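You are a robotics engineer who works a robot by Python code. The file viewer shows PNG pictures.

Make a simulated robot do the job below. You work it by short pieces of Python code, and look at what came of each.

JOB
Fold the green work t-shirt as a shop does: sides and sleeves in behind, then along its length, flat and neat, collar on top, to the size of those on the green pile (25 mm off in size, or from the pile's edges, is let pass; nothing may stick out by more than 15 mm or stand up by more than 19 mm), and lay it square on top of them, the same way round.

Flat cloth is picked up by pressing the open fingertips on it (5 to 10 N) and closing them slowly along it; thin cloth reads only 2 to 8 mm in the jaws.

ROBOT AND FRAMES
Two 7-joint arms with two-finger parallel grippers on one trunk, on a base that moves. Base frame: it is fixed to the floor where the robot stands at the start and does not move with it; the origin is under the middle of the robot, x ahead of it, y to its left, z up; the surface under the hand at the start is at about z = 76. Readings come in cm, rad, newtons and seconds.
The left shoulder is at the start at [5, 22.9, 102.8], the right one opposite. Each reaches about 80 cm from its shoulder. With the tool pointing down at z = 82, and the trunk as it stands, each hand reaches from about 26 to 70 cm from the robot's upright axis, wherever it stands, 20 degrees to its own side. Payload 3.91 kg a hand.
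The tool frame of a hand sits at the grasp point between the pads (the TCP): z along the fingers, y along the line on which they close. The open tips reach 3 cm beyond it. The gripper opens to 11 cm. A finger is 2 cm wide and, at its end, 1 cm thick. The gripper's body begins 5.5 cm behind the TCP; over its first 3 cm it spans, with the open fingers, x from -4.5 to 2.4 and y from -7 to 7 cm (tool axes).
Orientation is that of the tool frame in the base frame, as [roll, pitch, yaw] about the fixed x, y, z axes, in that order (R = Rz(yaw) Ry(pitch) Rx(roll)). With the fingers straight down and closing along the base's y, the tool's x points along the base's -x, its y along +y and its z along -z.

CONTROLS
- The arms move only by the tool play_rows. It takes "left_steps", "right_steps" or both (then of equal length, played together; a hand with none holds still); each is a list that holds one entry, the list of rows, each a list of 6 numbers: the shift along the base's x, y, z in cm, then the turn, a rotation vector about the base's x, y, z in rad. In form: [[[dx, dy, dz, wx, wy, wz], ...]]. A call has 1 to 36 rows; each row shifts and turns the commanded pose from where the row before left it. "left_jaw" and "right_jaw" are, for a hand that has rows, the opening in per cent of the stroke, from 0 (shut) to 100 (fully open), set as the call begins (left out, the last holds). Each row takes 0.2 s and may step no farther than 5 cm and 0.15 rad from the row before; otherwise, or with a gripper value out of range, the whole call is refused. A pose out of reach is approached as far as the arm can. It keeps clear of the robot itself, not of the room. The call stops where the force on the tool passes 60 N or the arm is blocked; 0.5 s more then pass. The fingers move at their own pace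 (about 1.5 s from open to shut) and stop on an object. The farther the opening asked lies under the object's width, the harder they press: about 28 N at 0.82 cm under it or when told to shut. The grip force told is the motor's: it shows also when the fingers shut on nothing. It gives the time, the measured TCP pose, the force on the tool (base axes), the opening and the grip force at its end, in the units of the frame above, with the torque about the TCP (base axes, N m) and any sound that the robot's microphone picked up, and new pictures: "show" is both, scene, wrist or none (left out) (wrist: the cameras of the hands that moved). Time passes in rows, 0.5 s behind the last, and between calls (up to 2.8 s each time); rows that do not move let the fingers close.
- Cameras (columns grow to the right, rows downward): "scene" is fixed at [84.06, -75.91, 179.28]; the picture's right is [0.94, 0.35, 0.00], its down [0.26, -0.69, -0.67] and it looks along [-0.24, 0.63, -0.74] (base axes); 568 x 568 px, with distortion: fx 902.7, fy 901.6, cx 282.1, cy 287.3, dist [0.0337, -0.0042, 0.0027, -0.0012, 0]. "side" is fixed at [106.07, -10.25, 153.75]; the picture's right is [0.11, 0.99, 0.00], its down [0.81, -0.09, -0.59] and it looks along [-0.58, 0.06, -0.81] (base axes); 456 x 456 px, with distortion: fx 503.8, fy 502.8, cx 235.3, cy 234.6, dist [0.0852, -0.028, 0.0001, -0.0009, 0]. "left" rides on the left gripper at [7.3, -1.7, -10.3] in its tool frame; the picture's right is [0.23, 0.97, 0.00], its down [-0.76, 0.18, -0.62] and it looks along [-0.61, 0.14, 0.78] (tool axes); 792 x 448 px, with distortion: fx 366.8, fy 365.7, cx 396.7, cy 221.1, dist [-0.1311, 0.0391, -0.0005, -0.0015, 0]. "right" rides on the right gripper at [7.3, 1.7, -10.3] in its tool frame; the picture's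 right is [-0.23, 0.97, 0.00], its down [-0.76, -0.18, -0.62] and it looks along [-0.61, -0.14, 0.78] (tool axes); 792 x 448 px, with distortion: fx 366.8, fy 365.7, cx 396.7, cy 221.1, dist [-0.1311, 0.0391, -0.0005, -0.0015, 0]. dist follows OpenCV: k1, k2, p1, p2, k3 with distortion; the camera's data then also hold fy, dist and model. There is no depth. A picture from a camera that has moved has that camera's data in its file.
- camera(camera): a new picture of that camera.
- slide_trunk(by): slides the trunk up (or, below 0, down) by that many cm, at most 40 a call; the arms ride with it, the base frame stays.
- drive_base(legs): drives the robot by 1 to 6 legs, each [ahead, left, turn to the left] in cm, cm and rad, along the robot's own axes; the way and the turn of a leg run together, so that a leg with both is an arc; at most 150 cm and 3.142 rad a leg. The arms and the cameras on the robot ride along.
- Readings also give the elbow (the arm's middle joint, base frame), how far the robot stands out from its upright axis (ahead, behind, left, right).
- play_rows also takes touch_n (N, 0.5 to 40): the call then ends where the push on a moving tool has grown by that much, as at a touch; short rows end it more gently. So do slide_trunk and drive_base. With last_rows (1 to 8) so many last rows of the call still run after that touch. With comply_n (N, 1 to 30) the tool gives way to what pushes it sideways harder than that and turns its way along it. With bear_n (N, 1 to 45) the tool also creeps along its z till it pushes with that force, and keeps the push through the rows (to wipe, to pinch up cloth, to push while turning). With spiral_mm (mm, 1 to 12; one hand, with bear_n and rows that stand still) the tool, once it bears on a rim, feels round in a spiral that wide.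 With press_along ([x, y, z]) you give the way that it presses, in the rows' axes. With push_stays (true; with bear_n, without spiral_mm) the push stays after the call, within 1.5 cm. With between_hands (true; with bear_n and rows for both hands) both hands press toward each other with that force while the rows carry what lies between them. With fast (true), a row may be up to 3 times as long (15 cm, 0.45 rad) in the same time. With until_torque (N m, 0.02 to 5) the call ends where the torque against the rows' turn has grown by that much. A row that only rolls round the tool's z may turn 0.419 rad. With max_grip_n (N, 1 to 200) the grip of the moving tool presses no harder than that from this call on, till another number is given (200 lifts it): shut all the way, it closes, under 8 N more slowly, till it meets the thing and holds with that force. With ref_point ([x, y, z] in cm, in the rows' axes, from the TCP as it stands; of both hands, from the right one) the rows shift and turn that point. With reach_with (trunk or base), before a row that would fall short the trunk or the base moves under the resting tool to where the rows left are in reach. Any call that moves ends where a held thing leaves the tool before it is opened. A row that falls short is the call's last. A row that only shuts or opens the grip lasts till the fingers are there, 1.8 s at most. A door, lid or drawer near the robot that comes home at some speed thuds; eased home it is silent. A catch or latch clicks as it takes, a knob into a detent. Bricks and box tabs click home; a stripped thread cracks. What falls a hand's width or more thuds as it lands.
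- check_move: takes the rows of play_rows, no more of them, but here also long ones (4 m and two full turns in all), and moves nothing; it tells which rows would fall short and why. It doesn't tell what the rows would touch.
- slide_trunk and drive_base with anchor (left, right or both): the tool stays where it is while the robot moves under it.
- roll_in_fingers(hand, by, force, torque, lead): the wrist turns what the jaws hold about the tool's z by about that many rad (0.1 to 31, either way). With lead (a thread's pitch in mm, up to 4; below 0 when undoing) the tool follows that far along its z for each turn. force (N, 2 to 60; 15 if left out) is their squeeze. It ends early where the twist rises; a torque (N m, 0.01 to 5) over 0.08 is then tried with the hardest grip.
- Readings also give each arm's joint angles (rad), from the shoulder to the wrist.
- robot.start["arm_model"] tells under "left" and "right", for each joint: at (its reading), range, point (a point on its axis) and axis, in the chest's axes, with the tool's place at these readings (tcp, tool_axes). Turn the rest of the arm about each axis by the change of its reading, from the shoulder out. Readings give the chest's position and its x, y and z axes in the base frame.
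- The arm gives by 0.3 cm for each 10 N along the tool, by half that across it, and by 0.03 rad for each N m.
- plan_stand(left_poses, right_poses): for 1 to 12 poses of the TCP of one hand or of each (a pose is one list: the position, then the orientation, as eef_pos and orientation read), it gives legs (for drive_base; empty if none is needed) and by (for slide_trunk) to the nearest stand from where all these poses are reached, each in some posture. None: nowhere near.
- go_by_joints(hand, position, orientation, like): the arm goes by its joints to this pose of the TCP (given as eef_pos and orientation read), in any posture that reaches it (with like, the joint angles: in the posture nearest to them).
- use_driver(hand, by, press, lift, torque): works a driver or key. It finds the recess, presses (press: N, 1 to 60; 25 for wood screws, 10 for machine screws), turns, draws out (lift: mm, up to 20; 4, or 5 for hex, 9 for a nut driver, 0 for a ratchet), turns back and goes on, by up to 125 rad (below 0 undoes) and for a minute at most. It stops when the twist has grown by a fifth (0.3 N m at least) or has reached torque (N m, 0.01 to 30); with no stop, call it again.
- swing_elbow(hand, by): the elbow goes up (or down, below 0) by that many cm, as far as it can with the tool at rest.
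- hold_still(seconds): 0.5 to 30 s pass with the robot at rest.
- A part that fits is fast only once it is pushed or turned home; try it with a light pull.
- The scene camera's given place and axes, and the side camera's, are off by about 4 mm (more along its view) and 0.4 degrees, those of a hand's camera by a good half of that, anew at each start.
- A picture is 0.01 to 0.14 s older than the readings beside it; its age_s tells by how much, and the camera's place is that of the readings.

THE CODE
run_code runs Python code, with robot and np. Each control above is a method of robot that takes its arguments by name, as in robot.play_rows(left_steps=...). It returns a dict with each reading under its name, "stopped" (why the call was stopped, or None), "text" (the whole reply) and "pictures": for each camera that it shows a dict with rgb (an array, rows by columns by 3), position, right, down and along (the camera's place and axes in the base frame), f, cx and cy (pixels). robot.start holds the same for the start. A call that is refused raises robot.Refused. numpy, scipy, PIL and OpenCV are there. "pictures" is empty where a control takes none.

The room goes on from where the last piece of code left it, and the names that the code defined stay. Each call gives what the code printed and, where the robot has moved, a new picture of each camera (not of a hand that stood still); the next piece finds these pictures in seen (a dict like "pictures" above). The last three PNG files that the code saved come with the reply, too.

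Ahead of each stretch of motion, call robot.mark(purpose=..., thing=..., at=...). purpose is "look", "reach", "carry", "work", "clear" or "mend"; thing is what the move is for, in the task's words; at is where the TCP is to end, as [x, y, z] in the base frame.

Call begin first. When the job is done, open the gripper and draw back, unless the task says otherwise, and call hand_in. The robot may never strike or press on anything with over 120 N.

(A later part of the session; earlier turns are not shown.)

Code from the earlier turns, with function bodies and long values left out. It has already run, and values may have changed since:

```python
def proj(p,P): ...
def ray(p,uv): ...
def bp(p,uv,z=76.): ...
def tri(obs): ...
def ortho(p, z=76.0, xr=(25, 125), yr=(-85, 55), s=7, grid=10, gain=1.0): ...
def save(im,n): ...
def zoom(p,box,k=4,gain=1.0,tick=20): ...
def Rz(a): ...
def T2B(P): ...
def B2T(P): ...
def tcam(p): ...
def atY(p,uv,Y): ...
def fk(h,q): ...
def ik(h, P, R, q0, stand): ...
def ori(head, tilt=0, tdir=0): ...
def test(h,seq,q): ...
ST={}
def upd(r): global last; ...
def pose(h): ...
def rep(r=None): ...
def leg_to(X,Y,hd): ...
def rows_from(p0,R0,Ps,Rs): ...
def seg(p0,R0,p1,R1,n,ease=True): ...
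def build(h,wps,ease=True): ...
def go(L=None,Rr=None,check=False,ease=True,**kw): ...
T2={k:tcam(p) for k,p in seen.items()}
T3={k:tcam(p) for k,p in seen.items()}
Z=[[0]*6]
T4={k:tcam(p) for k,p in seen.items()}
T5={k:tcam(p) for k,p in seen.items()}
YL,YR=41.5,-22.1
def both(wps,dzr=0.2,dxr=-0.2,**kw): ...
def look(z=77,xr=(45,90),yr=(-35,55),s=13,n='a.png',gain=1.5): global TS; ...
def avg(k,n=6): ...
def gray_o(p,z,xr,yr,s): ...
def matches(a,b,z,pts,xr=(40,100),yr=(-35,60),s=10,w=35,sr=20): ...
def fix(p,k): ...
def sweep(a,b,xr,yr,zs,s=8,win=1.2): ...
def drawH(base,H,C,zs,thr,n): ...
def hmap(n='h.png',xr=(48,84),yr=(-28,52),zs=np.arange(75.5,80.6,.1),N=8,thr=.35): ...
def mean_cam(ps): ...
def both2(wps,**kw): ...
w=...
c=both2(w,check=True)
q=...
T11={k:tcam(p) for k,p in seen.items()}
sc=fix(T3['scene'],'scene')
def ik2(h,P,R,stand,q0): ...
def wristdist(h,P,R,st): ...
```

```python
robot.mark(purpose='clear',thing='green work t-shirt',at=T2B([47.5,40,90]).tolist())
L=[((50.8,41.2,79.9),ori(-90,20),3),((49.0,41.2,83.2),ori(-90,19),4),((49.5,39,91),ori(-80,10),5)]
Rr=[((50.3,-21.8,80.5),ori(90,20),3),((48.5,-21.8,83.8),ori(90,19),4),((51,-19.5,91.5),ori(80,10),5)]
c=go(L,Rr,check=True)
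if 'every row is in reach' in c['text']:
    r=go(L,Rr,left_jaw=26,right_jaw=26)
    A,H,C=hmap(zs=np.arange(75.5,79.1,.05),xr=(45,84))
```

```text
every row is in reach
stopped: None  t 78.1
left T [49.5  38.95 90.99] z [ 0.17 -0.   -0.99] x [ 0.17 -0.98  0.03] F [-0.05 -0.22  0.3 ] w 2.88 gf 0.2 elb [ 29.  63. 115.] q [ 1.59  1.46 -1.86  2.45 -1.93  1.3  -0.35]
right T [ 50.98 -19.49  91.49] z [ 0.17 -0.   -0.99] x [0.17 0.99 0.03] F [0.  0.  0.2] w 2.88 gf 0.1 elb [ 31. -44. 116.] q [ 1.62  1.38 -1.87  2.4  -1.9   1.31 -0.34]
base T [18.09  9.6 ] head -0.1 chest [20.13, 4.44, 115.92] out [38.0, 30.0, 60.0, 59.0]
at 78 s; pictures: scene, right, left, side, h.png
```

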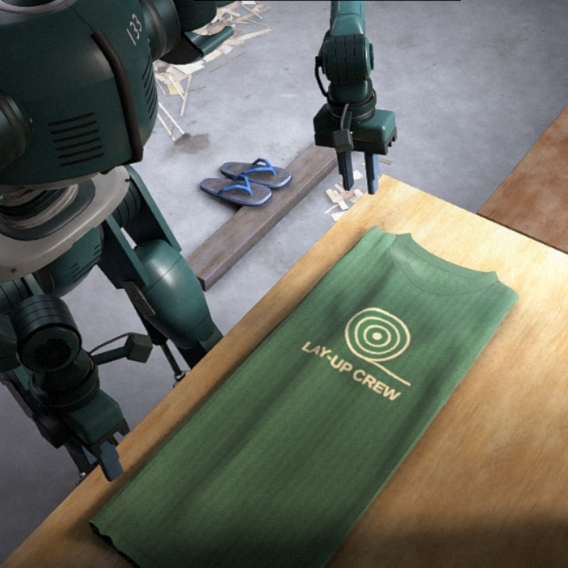

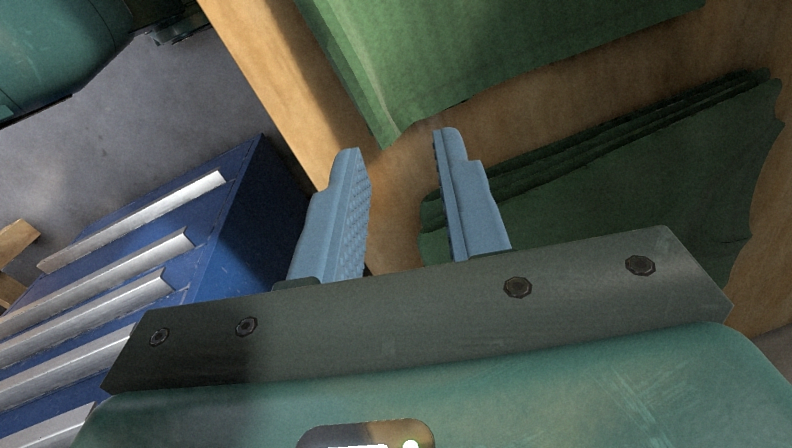

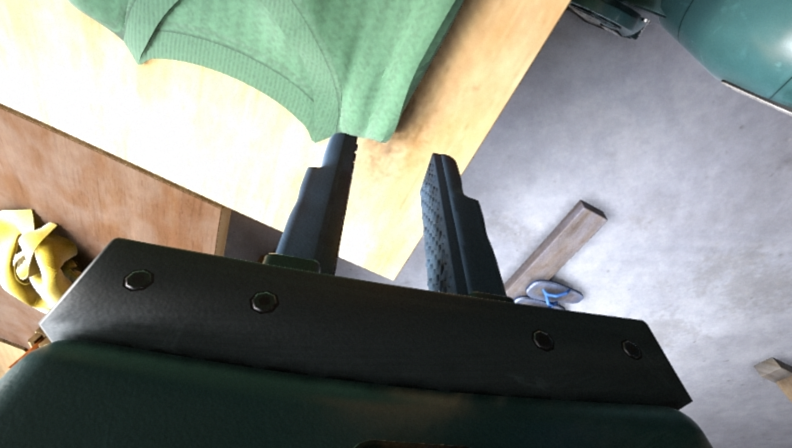

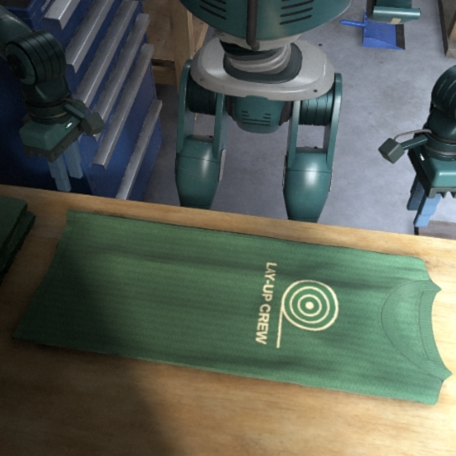

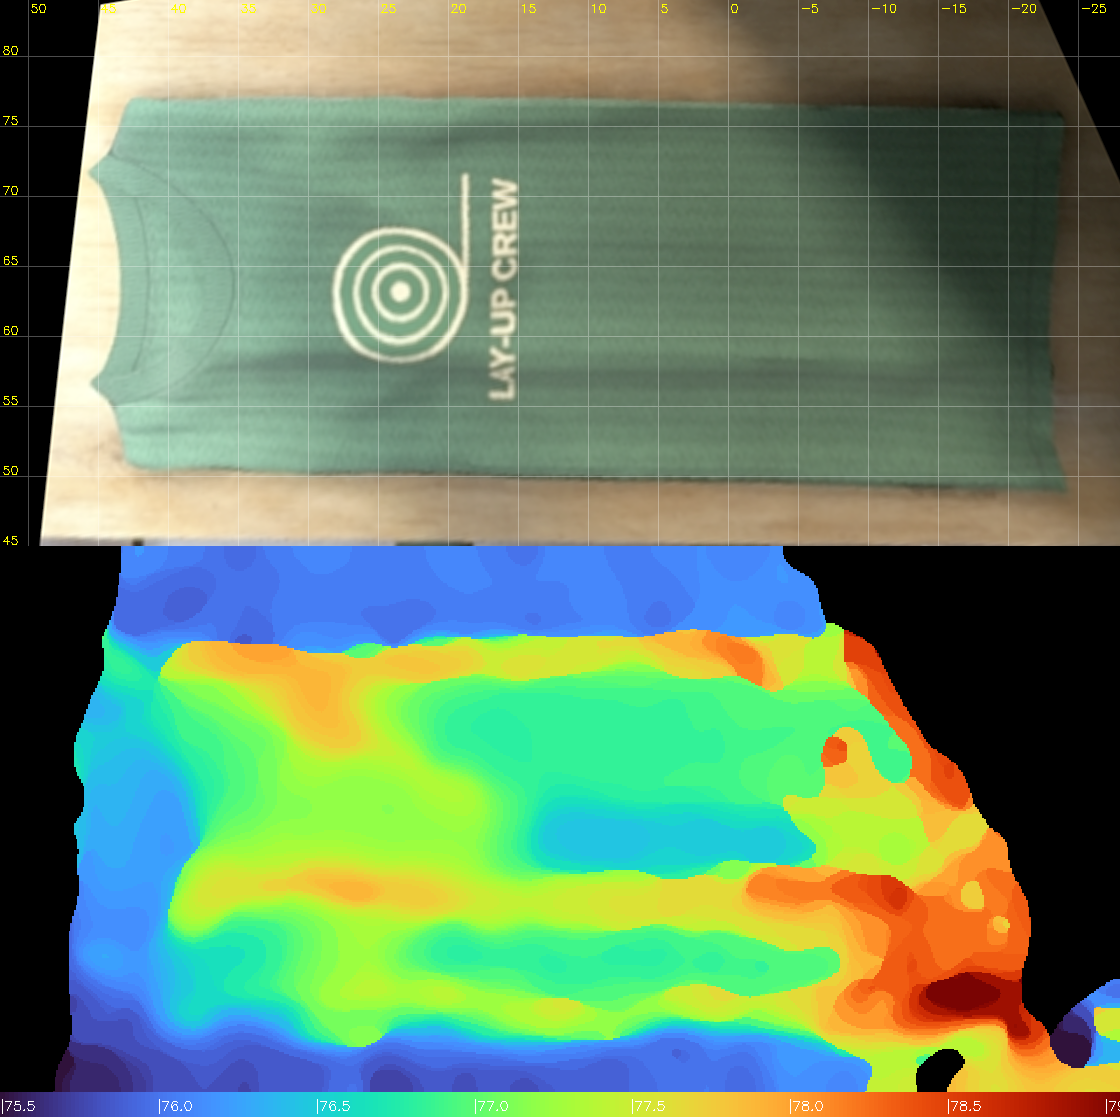

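```python
robot.mark(purpose='reach',thing='green work t-shirt',at=T2B([73.8,9.5,80]).tolist())
def sim(h,wps,st,q=None,p=None,R=None,verbose=True):
    if q is None: q=np.array(ST[h+'_joint angles'])
    if p is None: p,R=pose(h)
    for P,Q,n in wps:
        a,b=seg(p,R,np.array(P,float),Q,n,False);emax=0
        for x,y in zip(a,b):
            q,e,el=ik(h,x,y,q,st);emax=max(emax,e)
        p,R=np.array(P,float),Q
        if verbose: print(h,p,'err %.1f'%emax,q,'elb',el.round(0))
    return q,p,R
st=(23.2,9.4,0,115.9)
for h,P in(('left',(53,9.9)),('right',(73.8,9.5))):
    p,R=pose(h)
    q,p,R=sim(h,[((*P,86),ori(-1),10),((*P,79.8),ori(-1),2),((*P,118),ori(-1),8)],st,p=p+[5,0,0],R=R)
    Pc=np.array([63.4,9.7]);w=[]
    for a in(-25,-50,-71):
        d=Rz(np.radians(a))[:2,:2]@(np.array(P)-Pc)
        w.append(((*(Pc+np.array([3,-18])*a/-71+d),118),ori(a,15*a/-71,20*0),3))
    sim(h,w,st,q,p,R)
```

```text
left [53.   9.9 86. ] err 0.0 [ 1.27  0.3  -1.67  2.05 -1.92  1.54  1.75] elb [ 57.  40. 107.]
left [53.   9.9 79.8] err 0.0 [ 1.17  0.29 -1.77  1.95 -2.05  1.44  1.71] elb [ 56.  39. 104.]
left [ 53.    9.9 118. ] err 0.0 [ 1.84  0.21 -1.12  1.87 -1.14  1.96  1.79] elb [ 58.  37. 125.]
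left [ 55.12   7.94 118.  ] err 0.0 [ 1.86  0.16 -1.14  1.81 -1.26  1.96  1.32] elb [ 58.  35. 125.]
left [ 58.98   5.12 118.  ] err 0.0 [ 1.86  0.08 -1.18  1.68 -1.41  1.95  0.77] elb [ 58.  33. 126.]
left [ 63.2   1.6 118. ] err 0.0 [ 1.88 -0.02 -1.24  1.49 -1.55  1.9   0.28] elb [ 57.  30. 126.]
right [73.8  9.5 86. ] err 0.0 [ 1.4   0.14 -1.67  1.22 -1.69  1.4   1.12] elb [ 59. -16. 110.]
right [73.8  9.5 79.8] err 0.0 [ 1.3   0.1  -1.72  1.12 -1.75  1.3   1.08] elb [ 58. -15. 107.]
right [ 73.8   9.5 118. ] err 0.0 [ 1.91  0.06 -1.39  1.02 -1.37  1.91  1.04] elb [ 57. -13. 127.]
right [ 73.8   -1.21 118.  ] err 0.0 [ 1.91  0.41 -1.4   1.35 -1.4   1.88  1.43] elb [ 56. -24. 126.]
right [ 72.04 -11.07 118.  ] err 0.0 [ 1.92  0.72 -1.4   1.6  -1.43  1.85  1.78] elb [ 51. -32. 125.]
right [ 69.6 -18.2 118. ] err 0.0 [ 1.94  0.96 -1.38  1.75 -1.46  1.83  2.05] elb [ 46. -38. 123.]
at 78 s; pictures: none, as the robot has not moved
```

```python
r=robot.drive_base(legs=[[5,0,0]]);rep(r)
L=[((53,9.9,85),ori(-1),15)];Rr=[((73.8,9.5,85.5),ori(-1),15)]
c=go(L,Rr,check=True)
if 'every row is in reach' in c['text']:
    r=go(L,Rr,left_jaw=50,right_jaw=50)
```

```text
stopped: None  t 79.2
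left T [54.51 38.96 91.  ] z [ 0.17 -0.   -0.99] x [ 0.17 -0.98  0.03] F [ 0.03 -0.1   0.4 ] w 2.88 gf 0.2 elb [ 34.  63. 115.] q [ 1.59  1.46 -1.86  2.44 -1.93  1.3  -0.36]
right T [ 55.92 -19.58  91.43] z [ 0.17 -0.   -0.99] x [0.17 0.99 0.03] F [0.41 0.   0.1 ] w 2.88 gf 0.0 elb [ 36. -44. 116.] q [ 1.62  1.38 -1.87  2.4  -1.9   1.31 -0.34]
base T [22.81  9.52] head -0.2 chest [24.92, 3.16, 115.91] out [38.0, 30.0, 60.0, 59.0]
every row is in reach
stopped: None  t 82.6
left T [52.96  9.87 84.99] z [-0.  0. -1.] x [ 1.   -0.02 -0.  ] F [-0.15  0.17  0.2 ] w 5.48 gf 0.1 elb [ 57.  40. 106.] q [ 1.25  0.3  -1.69  2.04 -1.94  1.52  1.75]
right T [73.82  9.61 85.58] z [-0.  0. -1.] x [ 1.   -0.02 -0.  ] F [-0.27  0.24  0.5 ] w 5.48 gf 0.1 elb [ 59. -16. 110.] q [ 1.39  0.13 -1.67  1.21 -1.7   1.4   1.11]
base T [22.84  9.51] head -0.2 chest [24.9, 3.18, 115.96] out [60.0, 30.0, 36.0, 31.0]
at 83 s; pictures: scene, right, left, side
```

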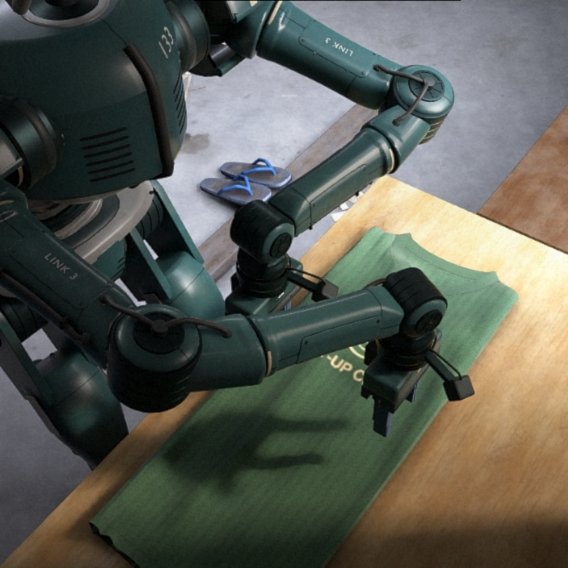

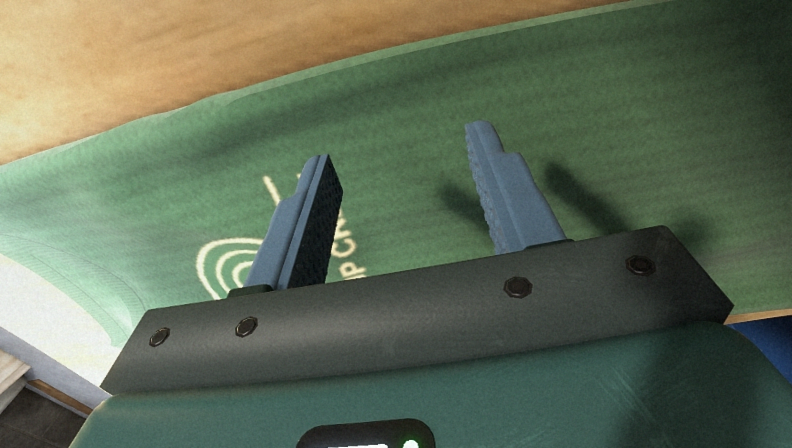

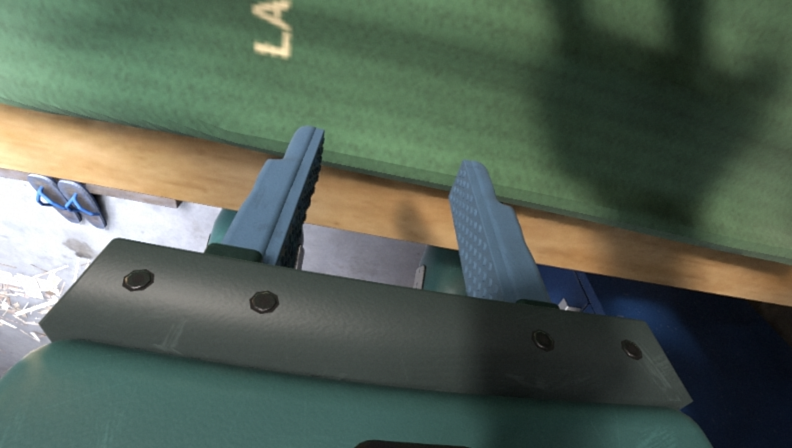

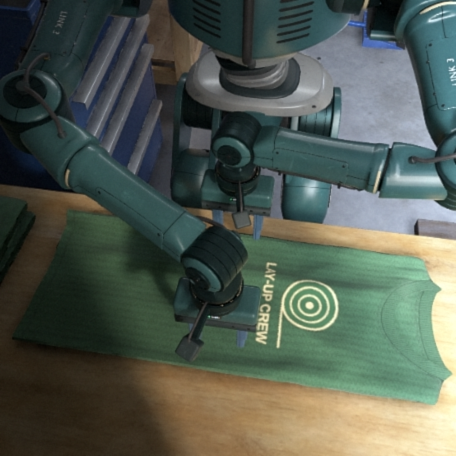

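```python
T12={k:tcam(p) for k,p in seen.items()}
print('far edge',bp(T12['right'],[(200,97),(400,43),(600,7)],77.0))
print('line end, text',bp(T12['right'],[(265,177),(298,175)],76.9))
print('near edge',bp(T12['left'],[(100,118),(390,178),(700,245)],77.0))
print('L letter',bp(T12['left'],[(256,51),(289,56)],76.9))
print('side L',bp(T12['side'],[(276,263),(267,262),(277,348)],76.9))
save(np.vstack([ortho(T12['right'],z=77,xr=(60,82),yr=(-15,35),s=20,grid=5),ortho(T12['left'],z=77,xr=(44,62),yr=(-15,35),s=20,grid=5)]),'a.png')
```

```text
far edge [[77.42 19.58 77.  ]
 [77.2   8.61 77.  ]
 [76.76 -1.04 77.  ]]
line end, text [[71.8  18.43 76.9 ]
 [71.41 16.39 76.9 ]]
near edge [[ 49.8   25.95  77.  ]
 [ 49.13   9.34  77.  ]
 [ 48.52 -14.09  77.  ]]
L letter [[54.86 17.1  76.9 ]
 [54.91 15.49 76.9 ]]
side L [[55.47 16.99 76.9 ]
 [55.5  15.36 76.9 ]
 [71.65 18.72 76.9 ]]
at 83 s; pictures: a.png
```

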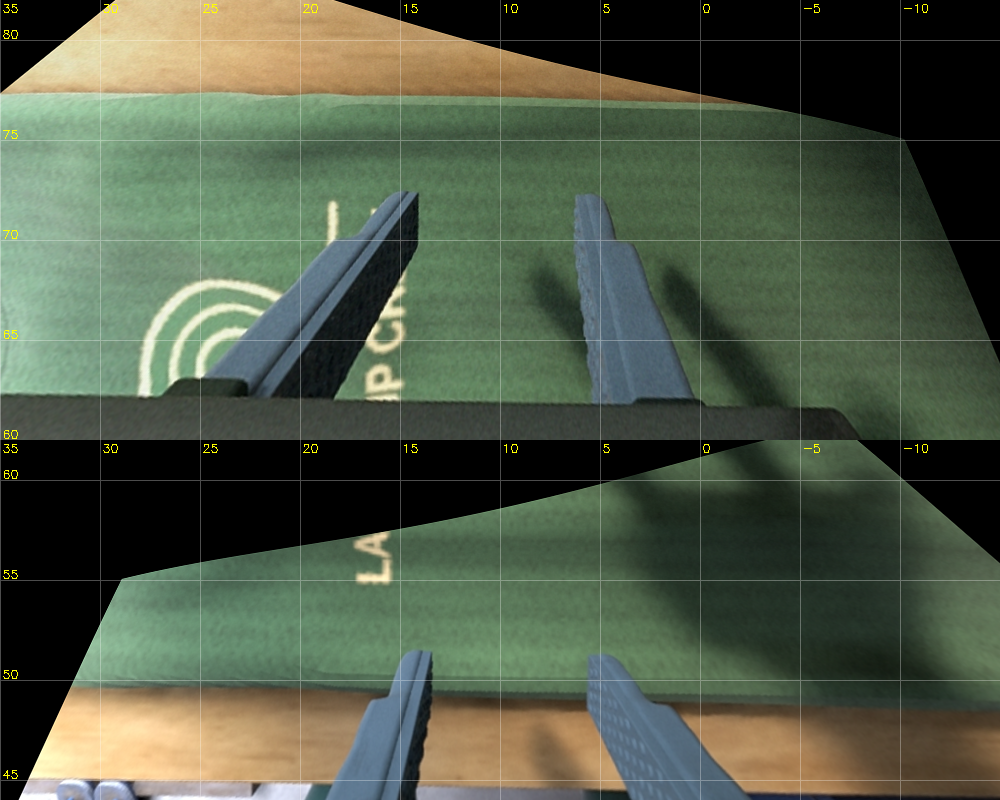

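```python
go([((52.4,9.9,79.3),ori(-1),10)],[((74.0,9.3,79.9),ori(-1),10)],ease=False,touch_n=3)
r=robot.play_rows(left_steps=[Z*4],right_steps=[Z*4],bear_n=7);rep(r)
```

```text
stopped: stopped in row 10 (left hand): the force on the tool changed by as much as was asked; the commanded pose now lies on the row's line, as far along as the tool got  t 85.8
left T [52.5   9.95 79.47] z [-0. -0. -1.] x [ 1.   -0.02  0.  ] F [0.09 0.44 2.3 ] w 5.48 gf 0.0 elb [ 56.  39. 103.] q [ 1.16  0.3  -1.78  1.97 -2.07  1.44  1.72]
right T [73.96  9.27 79.9 ] z [-0. -0. -1.] x [ 1.   -0.02 -0.  ] F [0.41 0.   1.1 ] w 5.48 gf 0.1 elb [ 58. -15. 107.] q [ 1.29  0.1  -1.71  1.11 -1.75  1.3   1.07]
base T [22.84  9.51] head -0.2 chest [24.89, 3.18, 115.96] out [60.0, 30.0, 36.0, 30.0]
stopped: None  t 87.3
left T [52.47  9.95 79.37] z [ 0. -0. -1.] x [ 1.   -0.02  0.  ] F [0.64 1.1  5.8 ] w 5.48 gf 0.1 elb [ 56.  39. 103.] q [ 1.15  0.3  -1.78  1.96 -2.07  1.43  1.72]
right T [74.    9.28 79.65] z [ 0. -0. -1.] x [ 1.   -0.02  0.  ] F [-0.28 -0.9   7.1 ] w 5.48 gf 0.0 elb [ 58. -15. 107.] q [ 1.29  0.09 -1.71  1.1  -1.75  1.3   1.06]
base T [22.84  9.51] head -0.2 chest [24.83, 3.2, 115.99] out [60.0, 30.0, 36.0, 30.0]
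at 88 s; pictures: scene, right, left, side
```

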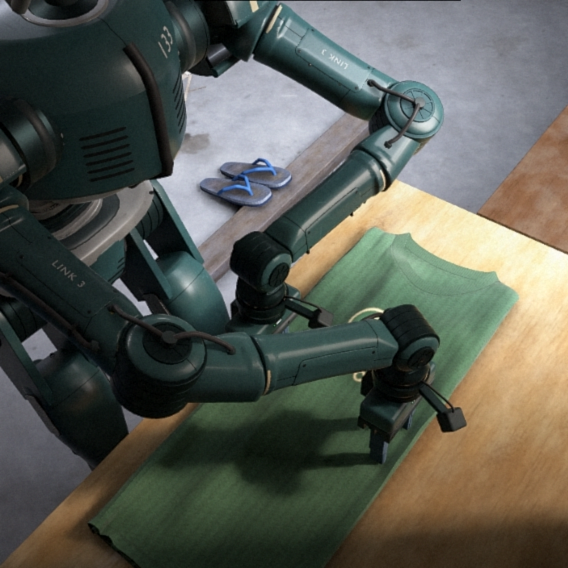

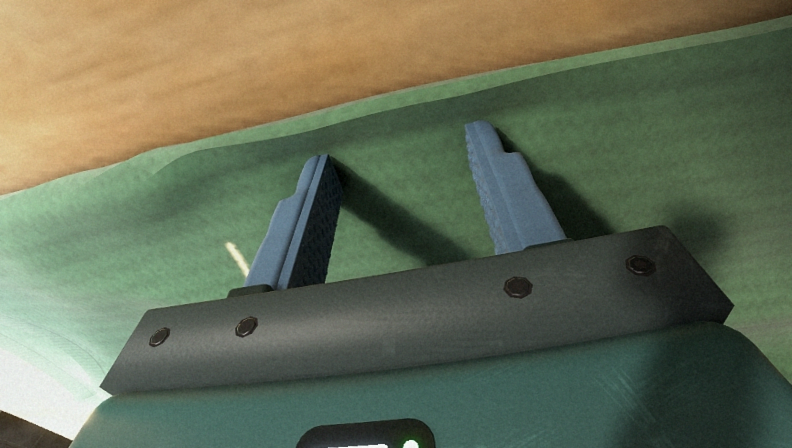

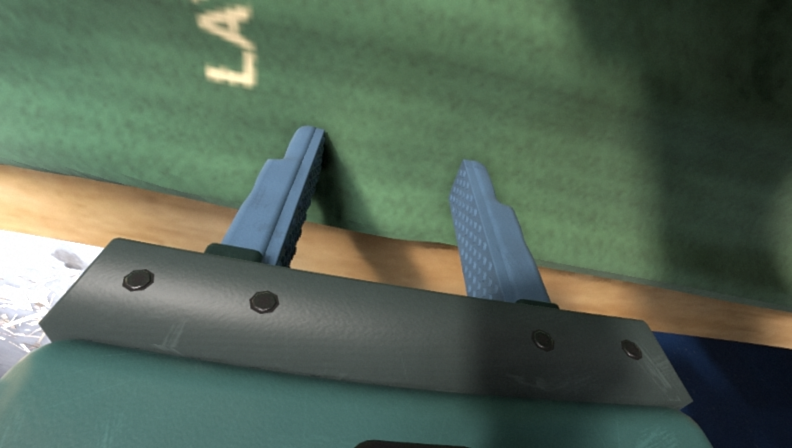

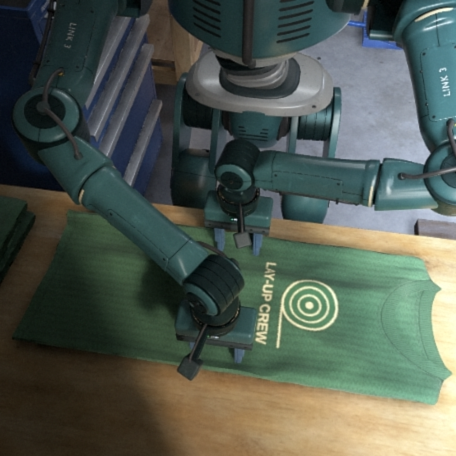

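```python
for j,n in((38,2),(26,2),(15,2)):
    r=robot.play_rows(left_steps=[Z*n],right_steps=[Z*n],bear_n=7,left_jaw=j,right_jaw=j);rep(r)
r=robot.play_rows(left_steps=[Z*4],right_steps=[Z*4],left_jaw=0,right_jaw=0);rep(r)
```

```text
stopped: None  t 88.5
left T [52.43  9.92 79.33] z [ 0.   -0.01 -1.  ] x [ 1.   -0.02  0.  ] F [-0.01 -1.14  6.9 ] w 4.22 gf 0.9 elb [ 56.  40. 103.] q [ 1.15  0.3  -1.78  1.97 -2.08  1.43  1.72]
right T [74.01  9.34 79.66] z [ 0. -0. -1.] x [ 1.   -0.02  0.  ] F [-0.14 -0.24  6.4 ] w 4.12 gf 0.9 elb [ 58. -15. 107.] q [ 1.29  0.09 -1.72  1.1  -1.76  1.3   1.07]
base T [22.84  9.51] head -0.2 chest [24.82, 3.19, 115.99] out [60.0, 30.0, 36.0, 30.0]
stopped: None  t 90.0
left T [52.43  9.94 79.34] z [ 0.   -0.01 -1.  ] x [ 1.   -0.02  0.  ] F [ 0.37 -1.04  7.  ] w 2.84 gf 1.2 elb [ 56.  40. 103.] q [ 1.15  0.3  -1.78  1.97 -2.08  1.43  1.73]
right T [73.98  9.33 79.66] z [ 0. -0. -1.] x [ 1.   -0.01  0.  ] F [-1.11 -0.5   6.6 ] w 2.84 gf 0.7 elb [ 58. -15. 107.] q [ 1.29  0.09 -1.71  1.1  -1.75  1.3   1.06]
base T [22.84  9.51] head -0.2 chest [24.82, 3.19, 115.98] out [60.0, 30.0, 36.0, 30.0]
stopped: stopped in row 2 (right hand): the held thing left the tool; the commanded pose is now the measured one  t 91.3
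left T [52.44  9.84 79.44] z [ 0.   -0.01 -1.  ] x [ 1.   -0.02  0.  ] F [ 0.42 -0.41  2.4 ] w 1.72 gf 1.7 elb [ 56.  40. 103.] q [ 1.15  0.3  -1.77  1.97 -2.08  1.43  1.73]
right T [73.97  9.41 79.85] z [ 0.01  0.   -1.  ] x [ 1.   -0.01  0.01] F [-0.42  0.41  3.2 ] w 1.54 gf 2.1 elb [ 58. -15. 107.] q [ 1.29  0.1  -1.71  1.12 -1.76  1.29  1.07]
base T [22.84  9.51] head -0.2 chest [24.85, 3.19, 115.96] out [60.0, 30.0, 36.0, 30.0]
stopped: None  t 97.0
left T [52.47  9.85 79.43] z [ 0.01 -0.01 -1.  ] x [ 1.   -0.02  0.01] F [ 0.53 -0.07  3.  ] w 0.84 gf 7.9 elb [ 56.  40. 103.] q [ 1.15  0.3  -1.77  1.97 -2.08  1.43  1.73]
right T [73.99  9.39 79.86] z [ 0.01  0.   -1.  ] x [ 1.   -0.01  0.01] F [-0.26 -0.58  4.3 ] w 0.8 gf 15.8 elb [ 58. -15. 107.] q [ 1.29  0.1  -1.71  1.12 -1.76  1.29  1.07]
base T [22.84  9.51] head -0.2 chest [24.85, 3.19, 115.98] out [60.0, 30.0, 36.0, 30.0]
at 97 s; pictures: scene, right, left, side
```

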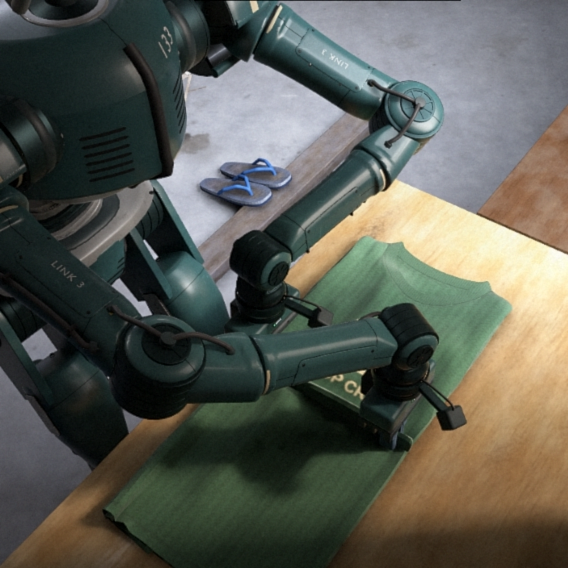

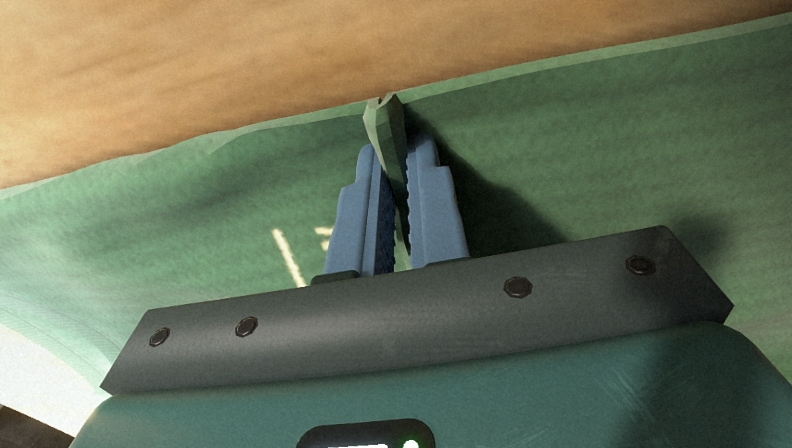

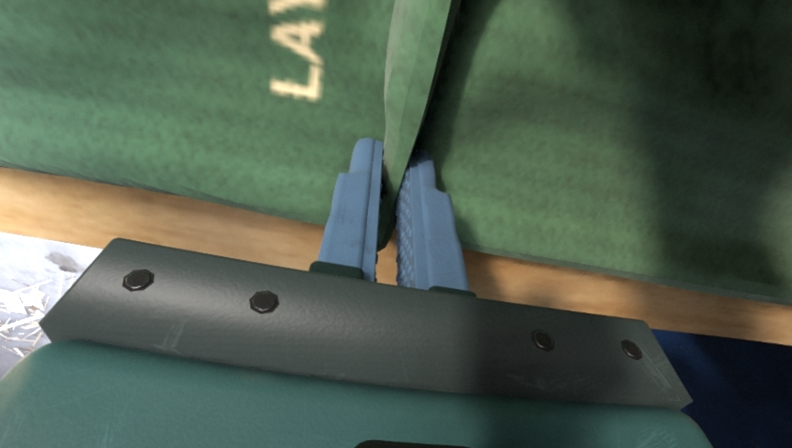

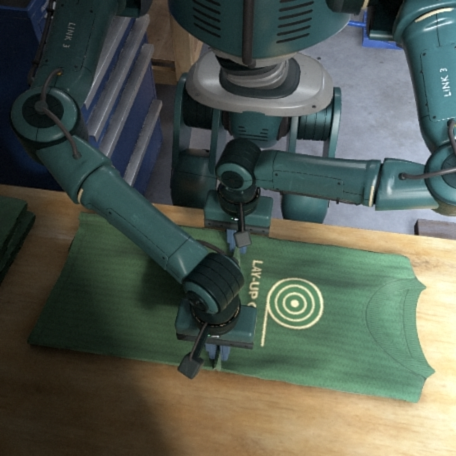

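```python
r=robot.play_rows(left_steps=[Z*1],right_steps=[Z*1],left_jaw=10.5,right_jaw=10.5);rep(r)
r=robot.play_rows(left_steps=[Z*3],right_steps=[Z*3],left_jaw=0,right_jaw=0);rep(r)
```

```text
stopped: None  t 98.1
left T [52.47  9.86 79.42] z [ 0.01 -0.01 -1.  ] x [ 1.   -0.02  0.01] F [0.29 0.08 3.2 ] w 1.16 gf 0.5 elb [ 56.  40. 103.] q [ 1.15  0.3  -1.78  1.97 -2.08  1.43  1.73]
right T [73.97  9.4  79.87] z [ 0.01  0.   -1.  ] x [ 1.   -0.01  0.01] F [-0.07 -0.12  1.7 ] w 1.2 gf 0.8 elb [ 58. -15. 107.] q [ 1.29  0.1  -1.71  1.12 -1.76  1.29  1.07]
base T [22.84  9.51] head -0.2 chest [24.88, 3.19, 115.98] out [60.0, 30.0, 36.0, 30.0]
stopped: None  t 99.2
left T [52.47  9.87 79.41] z [ 0.01 -0.01 -1.  ] x [ 1.   -0.02  0.01] F [ 0.56 -0.16  3.2 ] w 0.7 gf 15.7 elb [ 56.  40. 103.] q [ 1.15  0.31 -1.78  1.97 -2.08  1.43  1.73]
right T [73.94  9.4  79.89] z [ 0.01  0.   -1.  ] x [ 1.   -0.01  0.01] F [-0.34  0.12  0.8 ] w 0.78 gf 16.1 elb [ 58. -15. 107.] q [ 1.29  0.1  -1.71  1.12 -1.76  1.29  1.07]
base T [22.84  9.51] head -0.2 chest [24.88, 3.19, 115.98] out [60.0, 30.0, 36.0, 30.0]
at 100 s; pictures: scene, side
```

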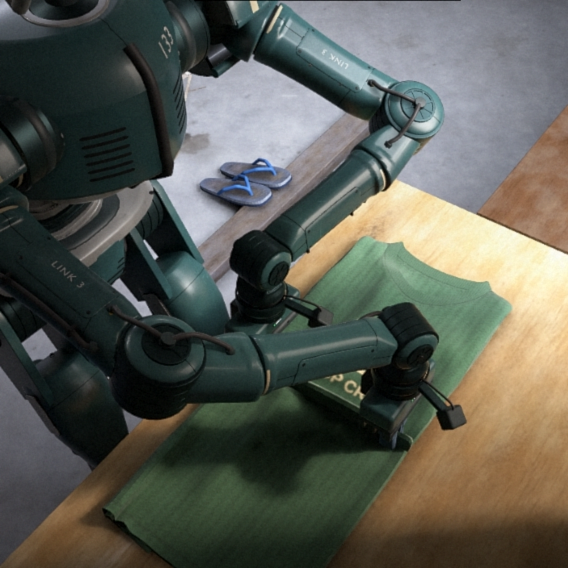

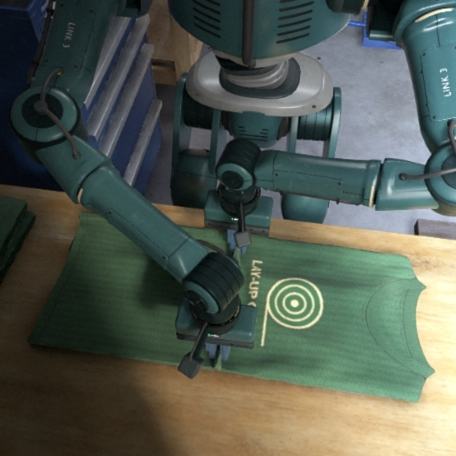

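```python
robot.mark(purpose='work',thing='green work t-shirt',at=T2B([74,9.4,118]).tolist())
L=[((52.45,9.85,104),ori(-1),16)];Rr=[((74.05,9.4,104.4),ori(-1),16)]
c=go(L,Rr,check=True)
if 'every row is in reach' in c['text']: r=go(L,Rr)
```

```text
every row is in reach
stopped: None  t 104.5
left T [ 52.58   9.87 103.92] z [-0.  0. -1.] x [ 1.   -0.02 -0.  ] F [ 0.85 -0.09 -0.3 ] w 0.68 gf 15.4 elb [ 59.  39. 119.] q [ 1.66  0.29 -1.41  2.11 -1.4   1.69  1.82]
right T [ 74.09   9.42 104.26] z [ 0.  0. -1.] x [ 1.   -0.02  0.  ] F [-0.6  -0.47 -0.3 ] w 0.78 gf 16.3 elb [ 59. -16. 119.] q [ 1.68  0.15 -1.49  1.25 -1.5   1.69  1.13]
base T [22.84  9.51] head -0.2 chest [24.93, 3.2, 116.05] out [61.0, 30.0, 36.0, 31.0]
at 105 s; pictures: scene, right, left, side
```

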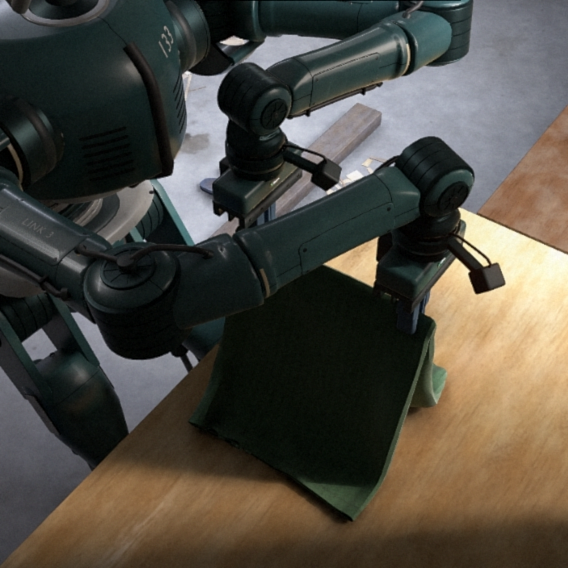

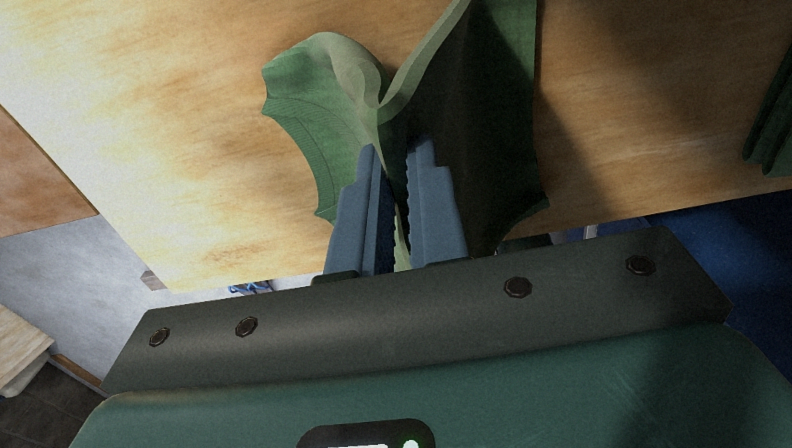

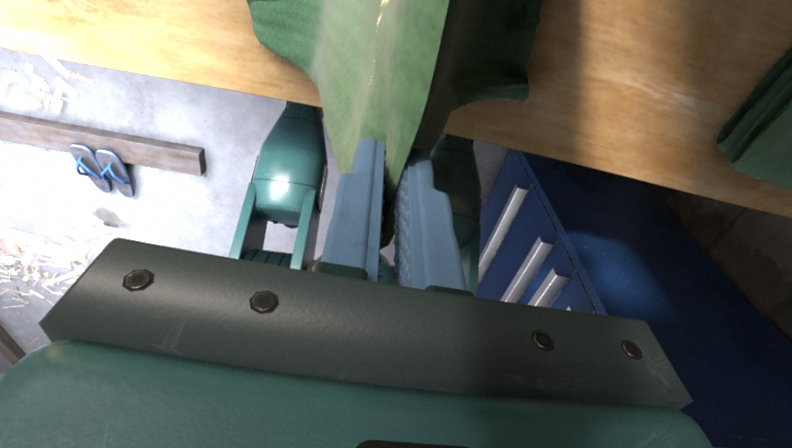

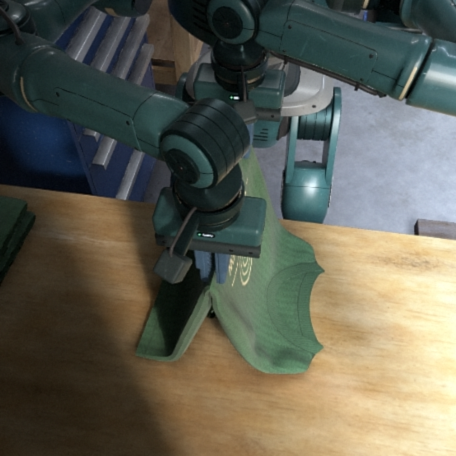

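```python
save(np.hstack([zoom(tcam(seen['side']),(120,190,340,400),4,1.6),zoom(tcam(seen['scene']),(300,290,480,500),4,1.8)]),'a.png')
for zc in(116,121):
    print('--- chest',zc)
    st0=(22.9,9.3,0,zc);st1=(26,-9,np.radians(-20),zc)
    # carry pose in the pile stand, mapped back to the present stand
    for h,Y in(('left',-32.9),('right',-54.4)):
        Pc=np.array([76,Y,119.]);Rc=ori(-90,30)
        M=Rz(st0[2]-st1[2]);Pb=M@(Pc-[st1[0],st1[1],0])+[st0[0],st0[1],0];Rb=M@Rc
        p,R=pose(h);p=p+[0,0,zc-116]
        q,p,R=sim(h,[((p[0],p[1],117),R,4),(Pb,Rb,10)],st0,p=p,R=R)
        sim(h,[((85,Y,114),ori(-90,55),5),((76,Y,108),ori(-90,48),3),((62,Y,95),ori(-90,38),5),((53,Y,87),ori(-90,33),5),((49,Y,84),ori(-90,30),3)],st1,q,Pc,Rc)
```

```text
--- chest 116
left [ 52.58   9.87 117.  ] err 0.0 [ 1.89  0.25 -1.2   1.89 -1.11  1.88  1.76] elb [ 57.  38. 126.]
left [ 78.06   3.94 119.  ] err 0.0 [ 1.99 -0.11 -1.54  1.   -1.73  1.72 -0.16] elb [ 56.  27. 129.]
left [ 85.  -32.9 114. ] err 0.0 [ 1.91 -0.08 -1.8   1.09 -2.11  1.45 -0.01] elb [ 64.  -3. 126.]
left [ 76.  -32.9 108. ] err 0.0 [ 1.87 -0.07 -1.78  1.37 -2.05  1.59  0.22] elb [ 65.  -3. 125.]
left [ 62.  -32.9  95. ] err 0.0 [ 1.66 -0.21 -1.83  1.59 -2.04  1.66  0.61] elb [ 64.  -7. 118.]
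left [ 53.  -32.9  87. ] err 0.0 [ 1.44 -0.35 -1.91  1.58 -2.11  1.69  0.78] elb [ 61. -11. 112.]
left [ 49.  -32.9  84. ] err 0.0 [ 1.14 -0.35 -1.81  1.55 -2.36  1.84  0.71] elb [ 58. -10. 104.]
right [ 74.09   9.42 117.  ] err 0.0 [ 1.89  0.06 -1.39  1.01 -1.4   1.9   1.03] elb [ 57. -14. 126.]
right [ 85.41 -16.26 119.  ] err 0.0 [ 1.83  0.69 -1.34  1.2  -1.62  1.49  1.75] elb [ 52. -32. 123.]
right [ 85.  -54.4 114. ] err 0.0 [ 1.6   0.68 -1.32  1.22 -1.84  0.89  1.8 ] elb [ 41. -58. 117.]
right [ 76.  -54.4 108. ] err 0.0 [ 1.53  0.95 -1.36  1.61 -1.87  0.95  1.95] elb [ 33. -62. 116.]
right [ 62.  -54.4  95. ] err 0.0 [ 1.32  1.31 -1.49  2.02 -2.    0.85  2.07] elb [ 22. -63. 114.]
right [ 53.  -54.4  87. ] err 0.0 [ 1.15  1.5  -1.62  2.15 -2.18  0.68  2.12] elb [ 16. -62. 114.]
right [ 49.  -54.4  84. ] err 0.0 [ 1.09  1.56 -1.68  2.18 -2.25  0.63  2.14] elb [ 14. -62. 115.]
--- chest 121
left [ 52.58   9.87 117.  ] err 0.0 [ 1.8   0.27 -1.27  1.99 -1.21  1.8   1.78] elb [ 57.  39. 128.]
left [ 78.06   3.94 119.  ] err 0.0 [ 1.9  -0.08 -1.56  1.12 -1.79  1.68 -0.07] elb [ 57.  28. 131.]
left [ 85.  -32.9 114. ] err 0.0 [ 1.82 -0.07 -1.83  1.13 -2.19  1.43  0.07] elb [ 65.  -3. 128.]
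left [ 76.  -32.9 108. ] err 0.0 [ 1.77 -0.08 -1.82  1.38 -2.14  1.57  0.28] elb [ 65.  -4. 127.]
left [ 62.  -32.9  95. ] err 0.0 [ 1.53 -0.22 -1.89  1.54 -2.15  1.64  0.62] elb [ 64.  -8. 119.]
left [ 53.  -32.9  87. ] err 0.0 [ 1.29 -0.35 -1.97  1.49 -2.24  1.66  0.76] elb [ 60. -10. 113.]
left [ 49.  -32.9  84. ] err 0.0 [ 1.05 -0.35 -1.89  1.45 -2.45  1.75  0.7 ] elb [ 57.  -9. 106.]
right [ 74.09   9.42 117.  ] err 0.0 [ 1.8   0.11 -1.43  1.13 -1.43  1.81  1.08] elb [ 58. -15. 128.]
right [ 85.41 -16.26 119.  ] err 0.0 [ 1.73  0.74 -1.35  1.3  -1.65  1.4   1.78] elb [ 52. -33. 125.]
right [ 85.  -54.4 114. ] err 0.0 [ 1.51  0.7  -1.34  1.26 -1.9   0.8   1.84] elb [ 40. -58. 120.]
right [ 76.  -54.4 108. ] err 0.0 [ 1.43  0.96 -1.38  1.62 -1.95  0.86  1.98] elb [ 33. -62. 119.]
right [ 62.  -54.4  95. ] err 0.0 [ 1.2   1.28 -1.51  1.97 -2.12  0.74  2.12] elb [ 22. -63. 117.]
right [ 53.  -54.4  87. ] err 0.0 [ 1.02  1.42 -1.62  2.06 -2.34  0.58  2.23] elb [ 18. -63. 117.]
right [ 49.  -54.4  84. ] err 0.0 [ 0.94  1.47 -1.67  2.07 -2.43  0.53  2.27] elb [ 16. -62. 118.]
at 105 s; pictures: a.png
```

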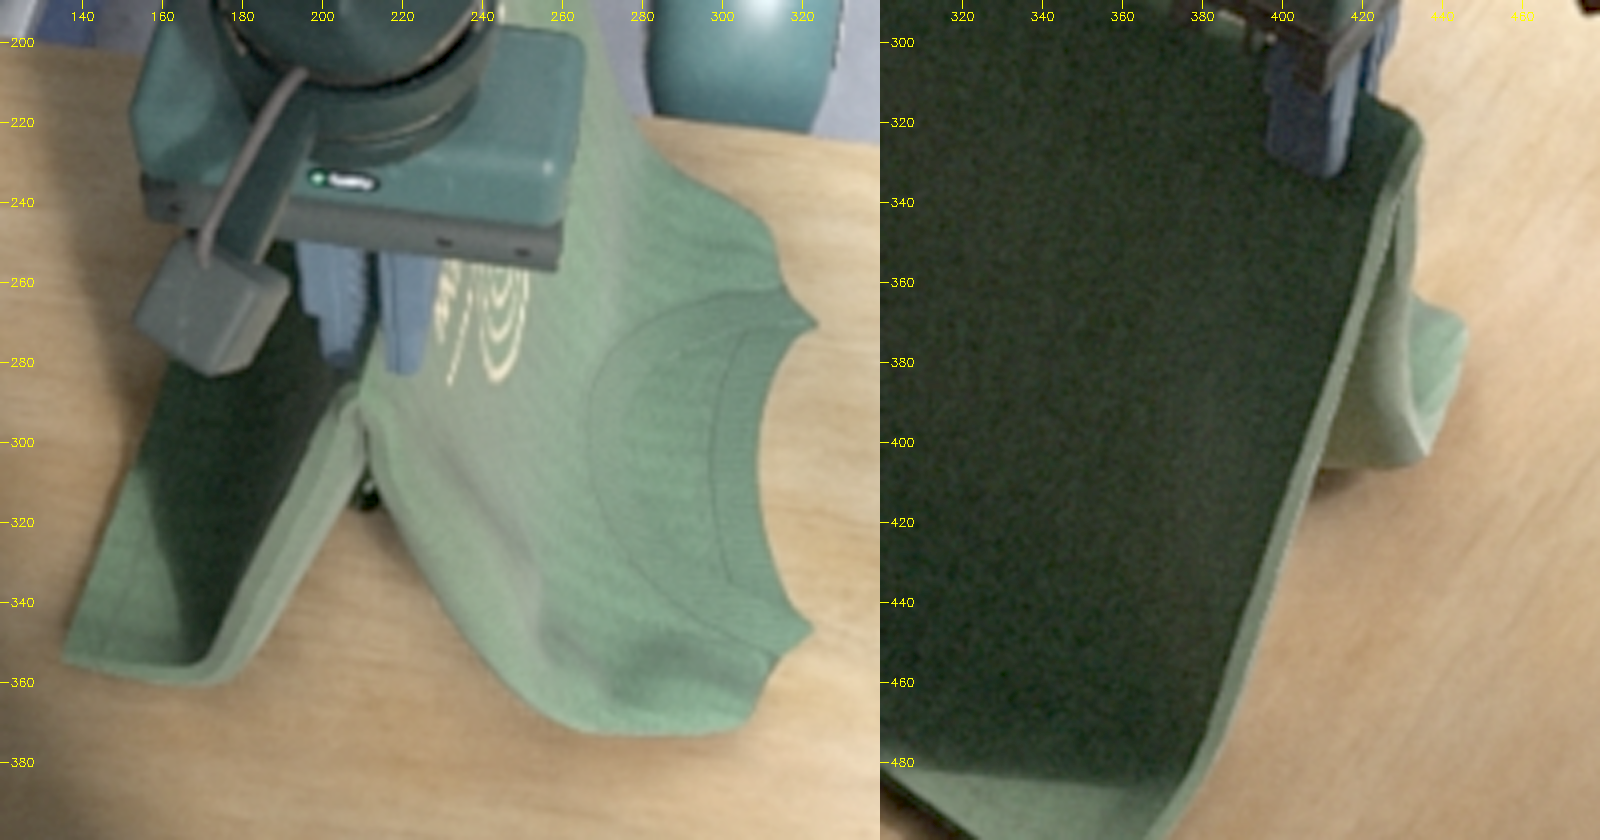

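```python
L=[((52.45,9.85,112.5),ori(-1),6)];Rr=[((74.05,9.4,112.9),ori(-1),6)]
r=go(L,Rr)
r=robot.slide_trunk(by=6);rep(r)
zc=122
for s in[(24,-9,-26),(22,-9,-24),(24,-8,-30)]:
    print('---',s)
    st0=(22.9,9.3,0,zc);st1=(s[0],s[1],np.radians(s[2]),zc)
    for h,Y in(('left',-32.9),('right',-54.4)):
        Pc=np.array([72,Y,119.]);Rc=ori(-90,25)
        M=Rz(st0[2]-st1[2]);Pb=M@(Pc-[st1[0],st1[1],0])+[st0[0],st0[1],0];Rb=M@Rc
        q,p,R=sim(h,[(Pb,Rb,10)],st0)
        sim(h,[((85,Y,114),ori(-90,55),5),((62,Y,95),ori(-90,38),8),((49,Y,84),ori(-90,30),8)],st1,q,Pc,Rc)
save(np.hstack([zoom(avg('side',3),(120,130,340,400),3,1.6),zoom(avg('scene',3),(200,200,480,470),3,2.0)]),'a.png')
```

```text
stopped: None  t 106.8
left T [ 52.4    9.84 112.51] z [-0.  0. -1.] x [ 1.   -0.02 -0.  ] F [ 1.29 -0.18 -0.5 ] w 0.68 gf 15.8 elb [ 57.  39. 126.] q [ 1.89  0.29 -1.33  2.   -1.15  1.73  1.77]
right T [ 74.05   9.38 112.85] z [-0.01 -0.   -1.  ] x [ 1.   -0.02 -0.  ] F [-1.    0.26 -0.6 ] w 0.78 gf 16.1 elb [ 58. -15. 124.] q [ 1.84  0.1  -1.45  1.12 -1.39  1.81  1.07]
base T [22.83  9.51] head -0.2 chest [24.94, 3.19, 115.97] out [61.0, 30.0, 36.0, 30.0]
stopped: None  t 108.5
left T [ 52.41   9.85 118.4 ] z [-0.  0. -1.] x [ 1.   -0.02 -0.  ] F [ 1.46 -0.03 -0.8 ] w 0.68 gf 15.5 elb [ 57.  39. 132.] q [ 1.89  0.29 -1.33  2.   -1.15  1.73  1.77]
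right T [ 74.08   9.37 118.68] z [-0.01 -0.   -1.  ] x [ 1.   -0.02 -0.01] F [-1.46  0.03 -0.2 ] w 0.78 gf 16.3 elb [ 58. -15. 130.] q [ 1.83  0.1  -1.45  1.13 -1.39  1.81  1.08]
base T [22.84  9.51] head -0.2 chest [24.96, 3.18, 121.98] out [61.0, 30.0, 36.0, 30.0]
--- (24, -9, -26)
left [ 76.52   8.86 119.  ] err 0.0 [ 1.91  0.08 -1.58  1.28 -1.69  1.72  0.04] elb [ 57.  33. 132.]
left [ 85.  -32.9 114. ] err 0.0 [ 1.83  0.08 -1.88  1.21 -2.2   1.43  0.11] elb [ 66.  -3. 129.]
left [ 62.  -32.9  95. ] err 0.0 [ 1.53 -0.09 -1.92  1.59 -2.16  1.62  0.66] elb [ 64.  -8. 120.]
left [ 49.  -32.9  84. ] err 0.0 [ 1.25 -0.3  -2.03  1.49 -2.23  1.59  0.87] elb [ 58. -12. 112.]
right [ 85.94 -10.46 119.  ] err 0.0 [ 1.77  0.59 -1.43  1.19 -1.58  1.43  1.73] elb [ 54. -29. 128.]
right [ 85.  -54.4 114. ] err 0.0 [ 1.54  0.43 -1.39  0.97 -1.78  0.74  1.68] elb [ 40. -55. 121.]
right [ 62.  -54.4  95. ] err 0.0 [ 1.27  1.04 -1.57  1.81 -2.09  0.74  2.07] elb [ 22. -62. 117.]
right [ 49.  -54.4  84. ] err 0.0 [ 1.03  1.25 -1.69  1.95 -2.33  0.59  2.17] elb [ 15. -62. 116.]
--- (22, -9, -24)
left [ 78.3   7.8 119. ] err 0.0 [ 1.9   0.03 -1.59  1.17 -1.7   1.68 -0.05] elb [ 57.  31. 132.]
left [ 85.  -32.9 114. ] err 0.0 [ 1.81  0.01 -1.88  1.08 -2.19  1.36  0.04] elb [ 63.  -4. 129.]
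left [ 62.  -32.9  95. ] err 0.0 [ 1.54 -0.1  -1.92  1.53 -2.16  1.57  0.6 ] elb [ 62.  -7. 120.]
left [ 49.  -32.9  84. ] err 0.0 [ 1.26 -0.3  -2.04  1.47 -2.23  1.55  0.81] elb [ 57. -11. 112.]
right [ 87.04 -11.84 119.  ] err 0.0 [ 1.77  0.58 -1.44  1.12 -1.58  1.43  1.71] elb [ 54. -29. 128.]
right [ 85.  -54.4 114. ] err 0.0 [ 1.54  0.41 -1.38  0.88 -1.75  0.73  1.63] elb [ 40. -54. 122.]
right [ 62.  -54.4  95. ] err 0.0 [ 1.27  1.04 -1.57  1.77 -2.08  0.74  2.07] elb [ 22. -62. 117.]
right [ 49.  -54.4  84. ] err 0.0 [ 1.04  1.24 -1.69  1.92 -2.32  0.6   2.19] elb [ 15. -62. 116.]
--- (24, -8, -30)
left [ 76.92  11.74 119.  ] err 0.0 [ 1.9   0.14 -1.58  1.32 -1.7   1.74  0.08] elb [ 57.  35. 132.]
left [ 85.  -32.9 114. ] err 0.0 [ 1.83  0.15 -1.88  1.26 -2.21  1.46  0.13] elb [ 67.  -3. 129.]
left [ 62.  -32.9  95. ] err 0.0 [ 1.52 -0.03 -1.91  1.61 -2.16  1.65  0.69] elb [ 65.  -9. 120.]
left [ 49.  -32.9  84. ] err 0.0 [ 1.24 -0.26 -2.01  1.5  -2.23  1.61  0.89] elb [ 59. -13. 112.]
right [ 87.67  -6.88 119.  ] err 0.0 [ 1.77  0.46 -1.43  1.05 -1.56  1.42  1.65] elb [ 56. -26. 128.]
right [ 85.  -54.4 114. ] err 0.0 [ 1.54  0.28 -1.36  0.79 -1.69  0.73  1.52] elb [ 40. -51. 122.]
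right [ 62.  -54.4  95. ] err 0.0 [ 1.28  0.94 -1.57  1.72 -2.03  0.74  1.98] elb [ 22. -61. 116.]
right [ 49.  -54.4  84. ] err 0.0 [ 1.07  1.16 -1.68  1.87 -2.23  0.61  2.05] elb [ 14. -60. 115.]
at 109 s; pictures: scene, right, left, side, a.png
```

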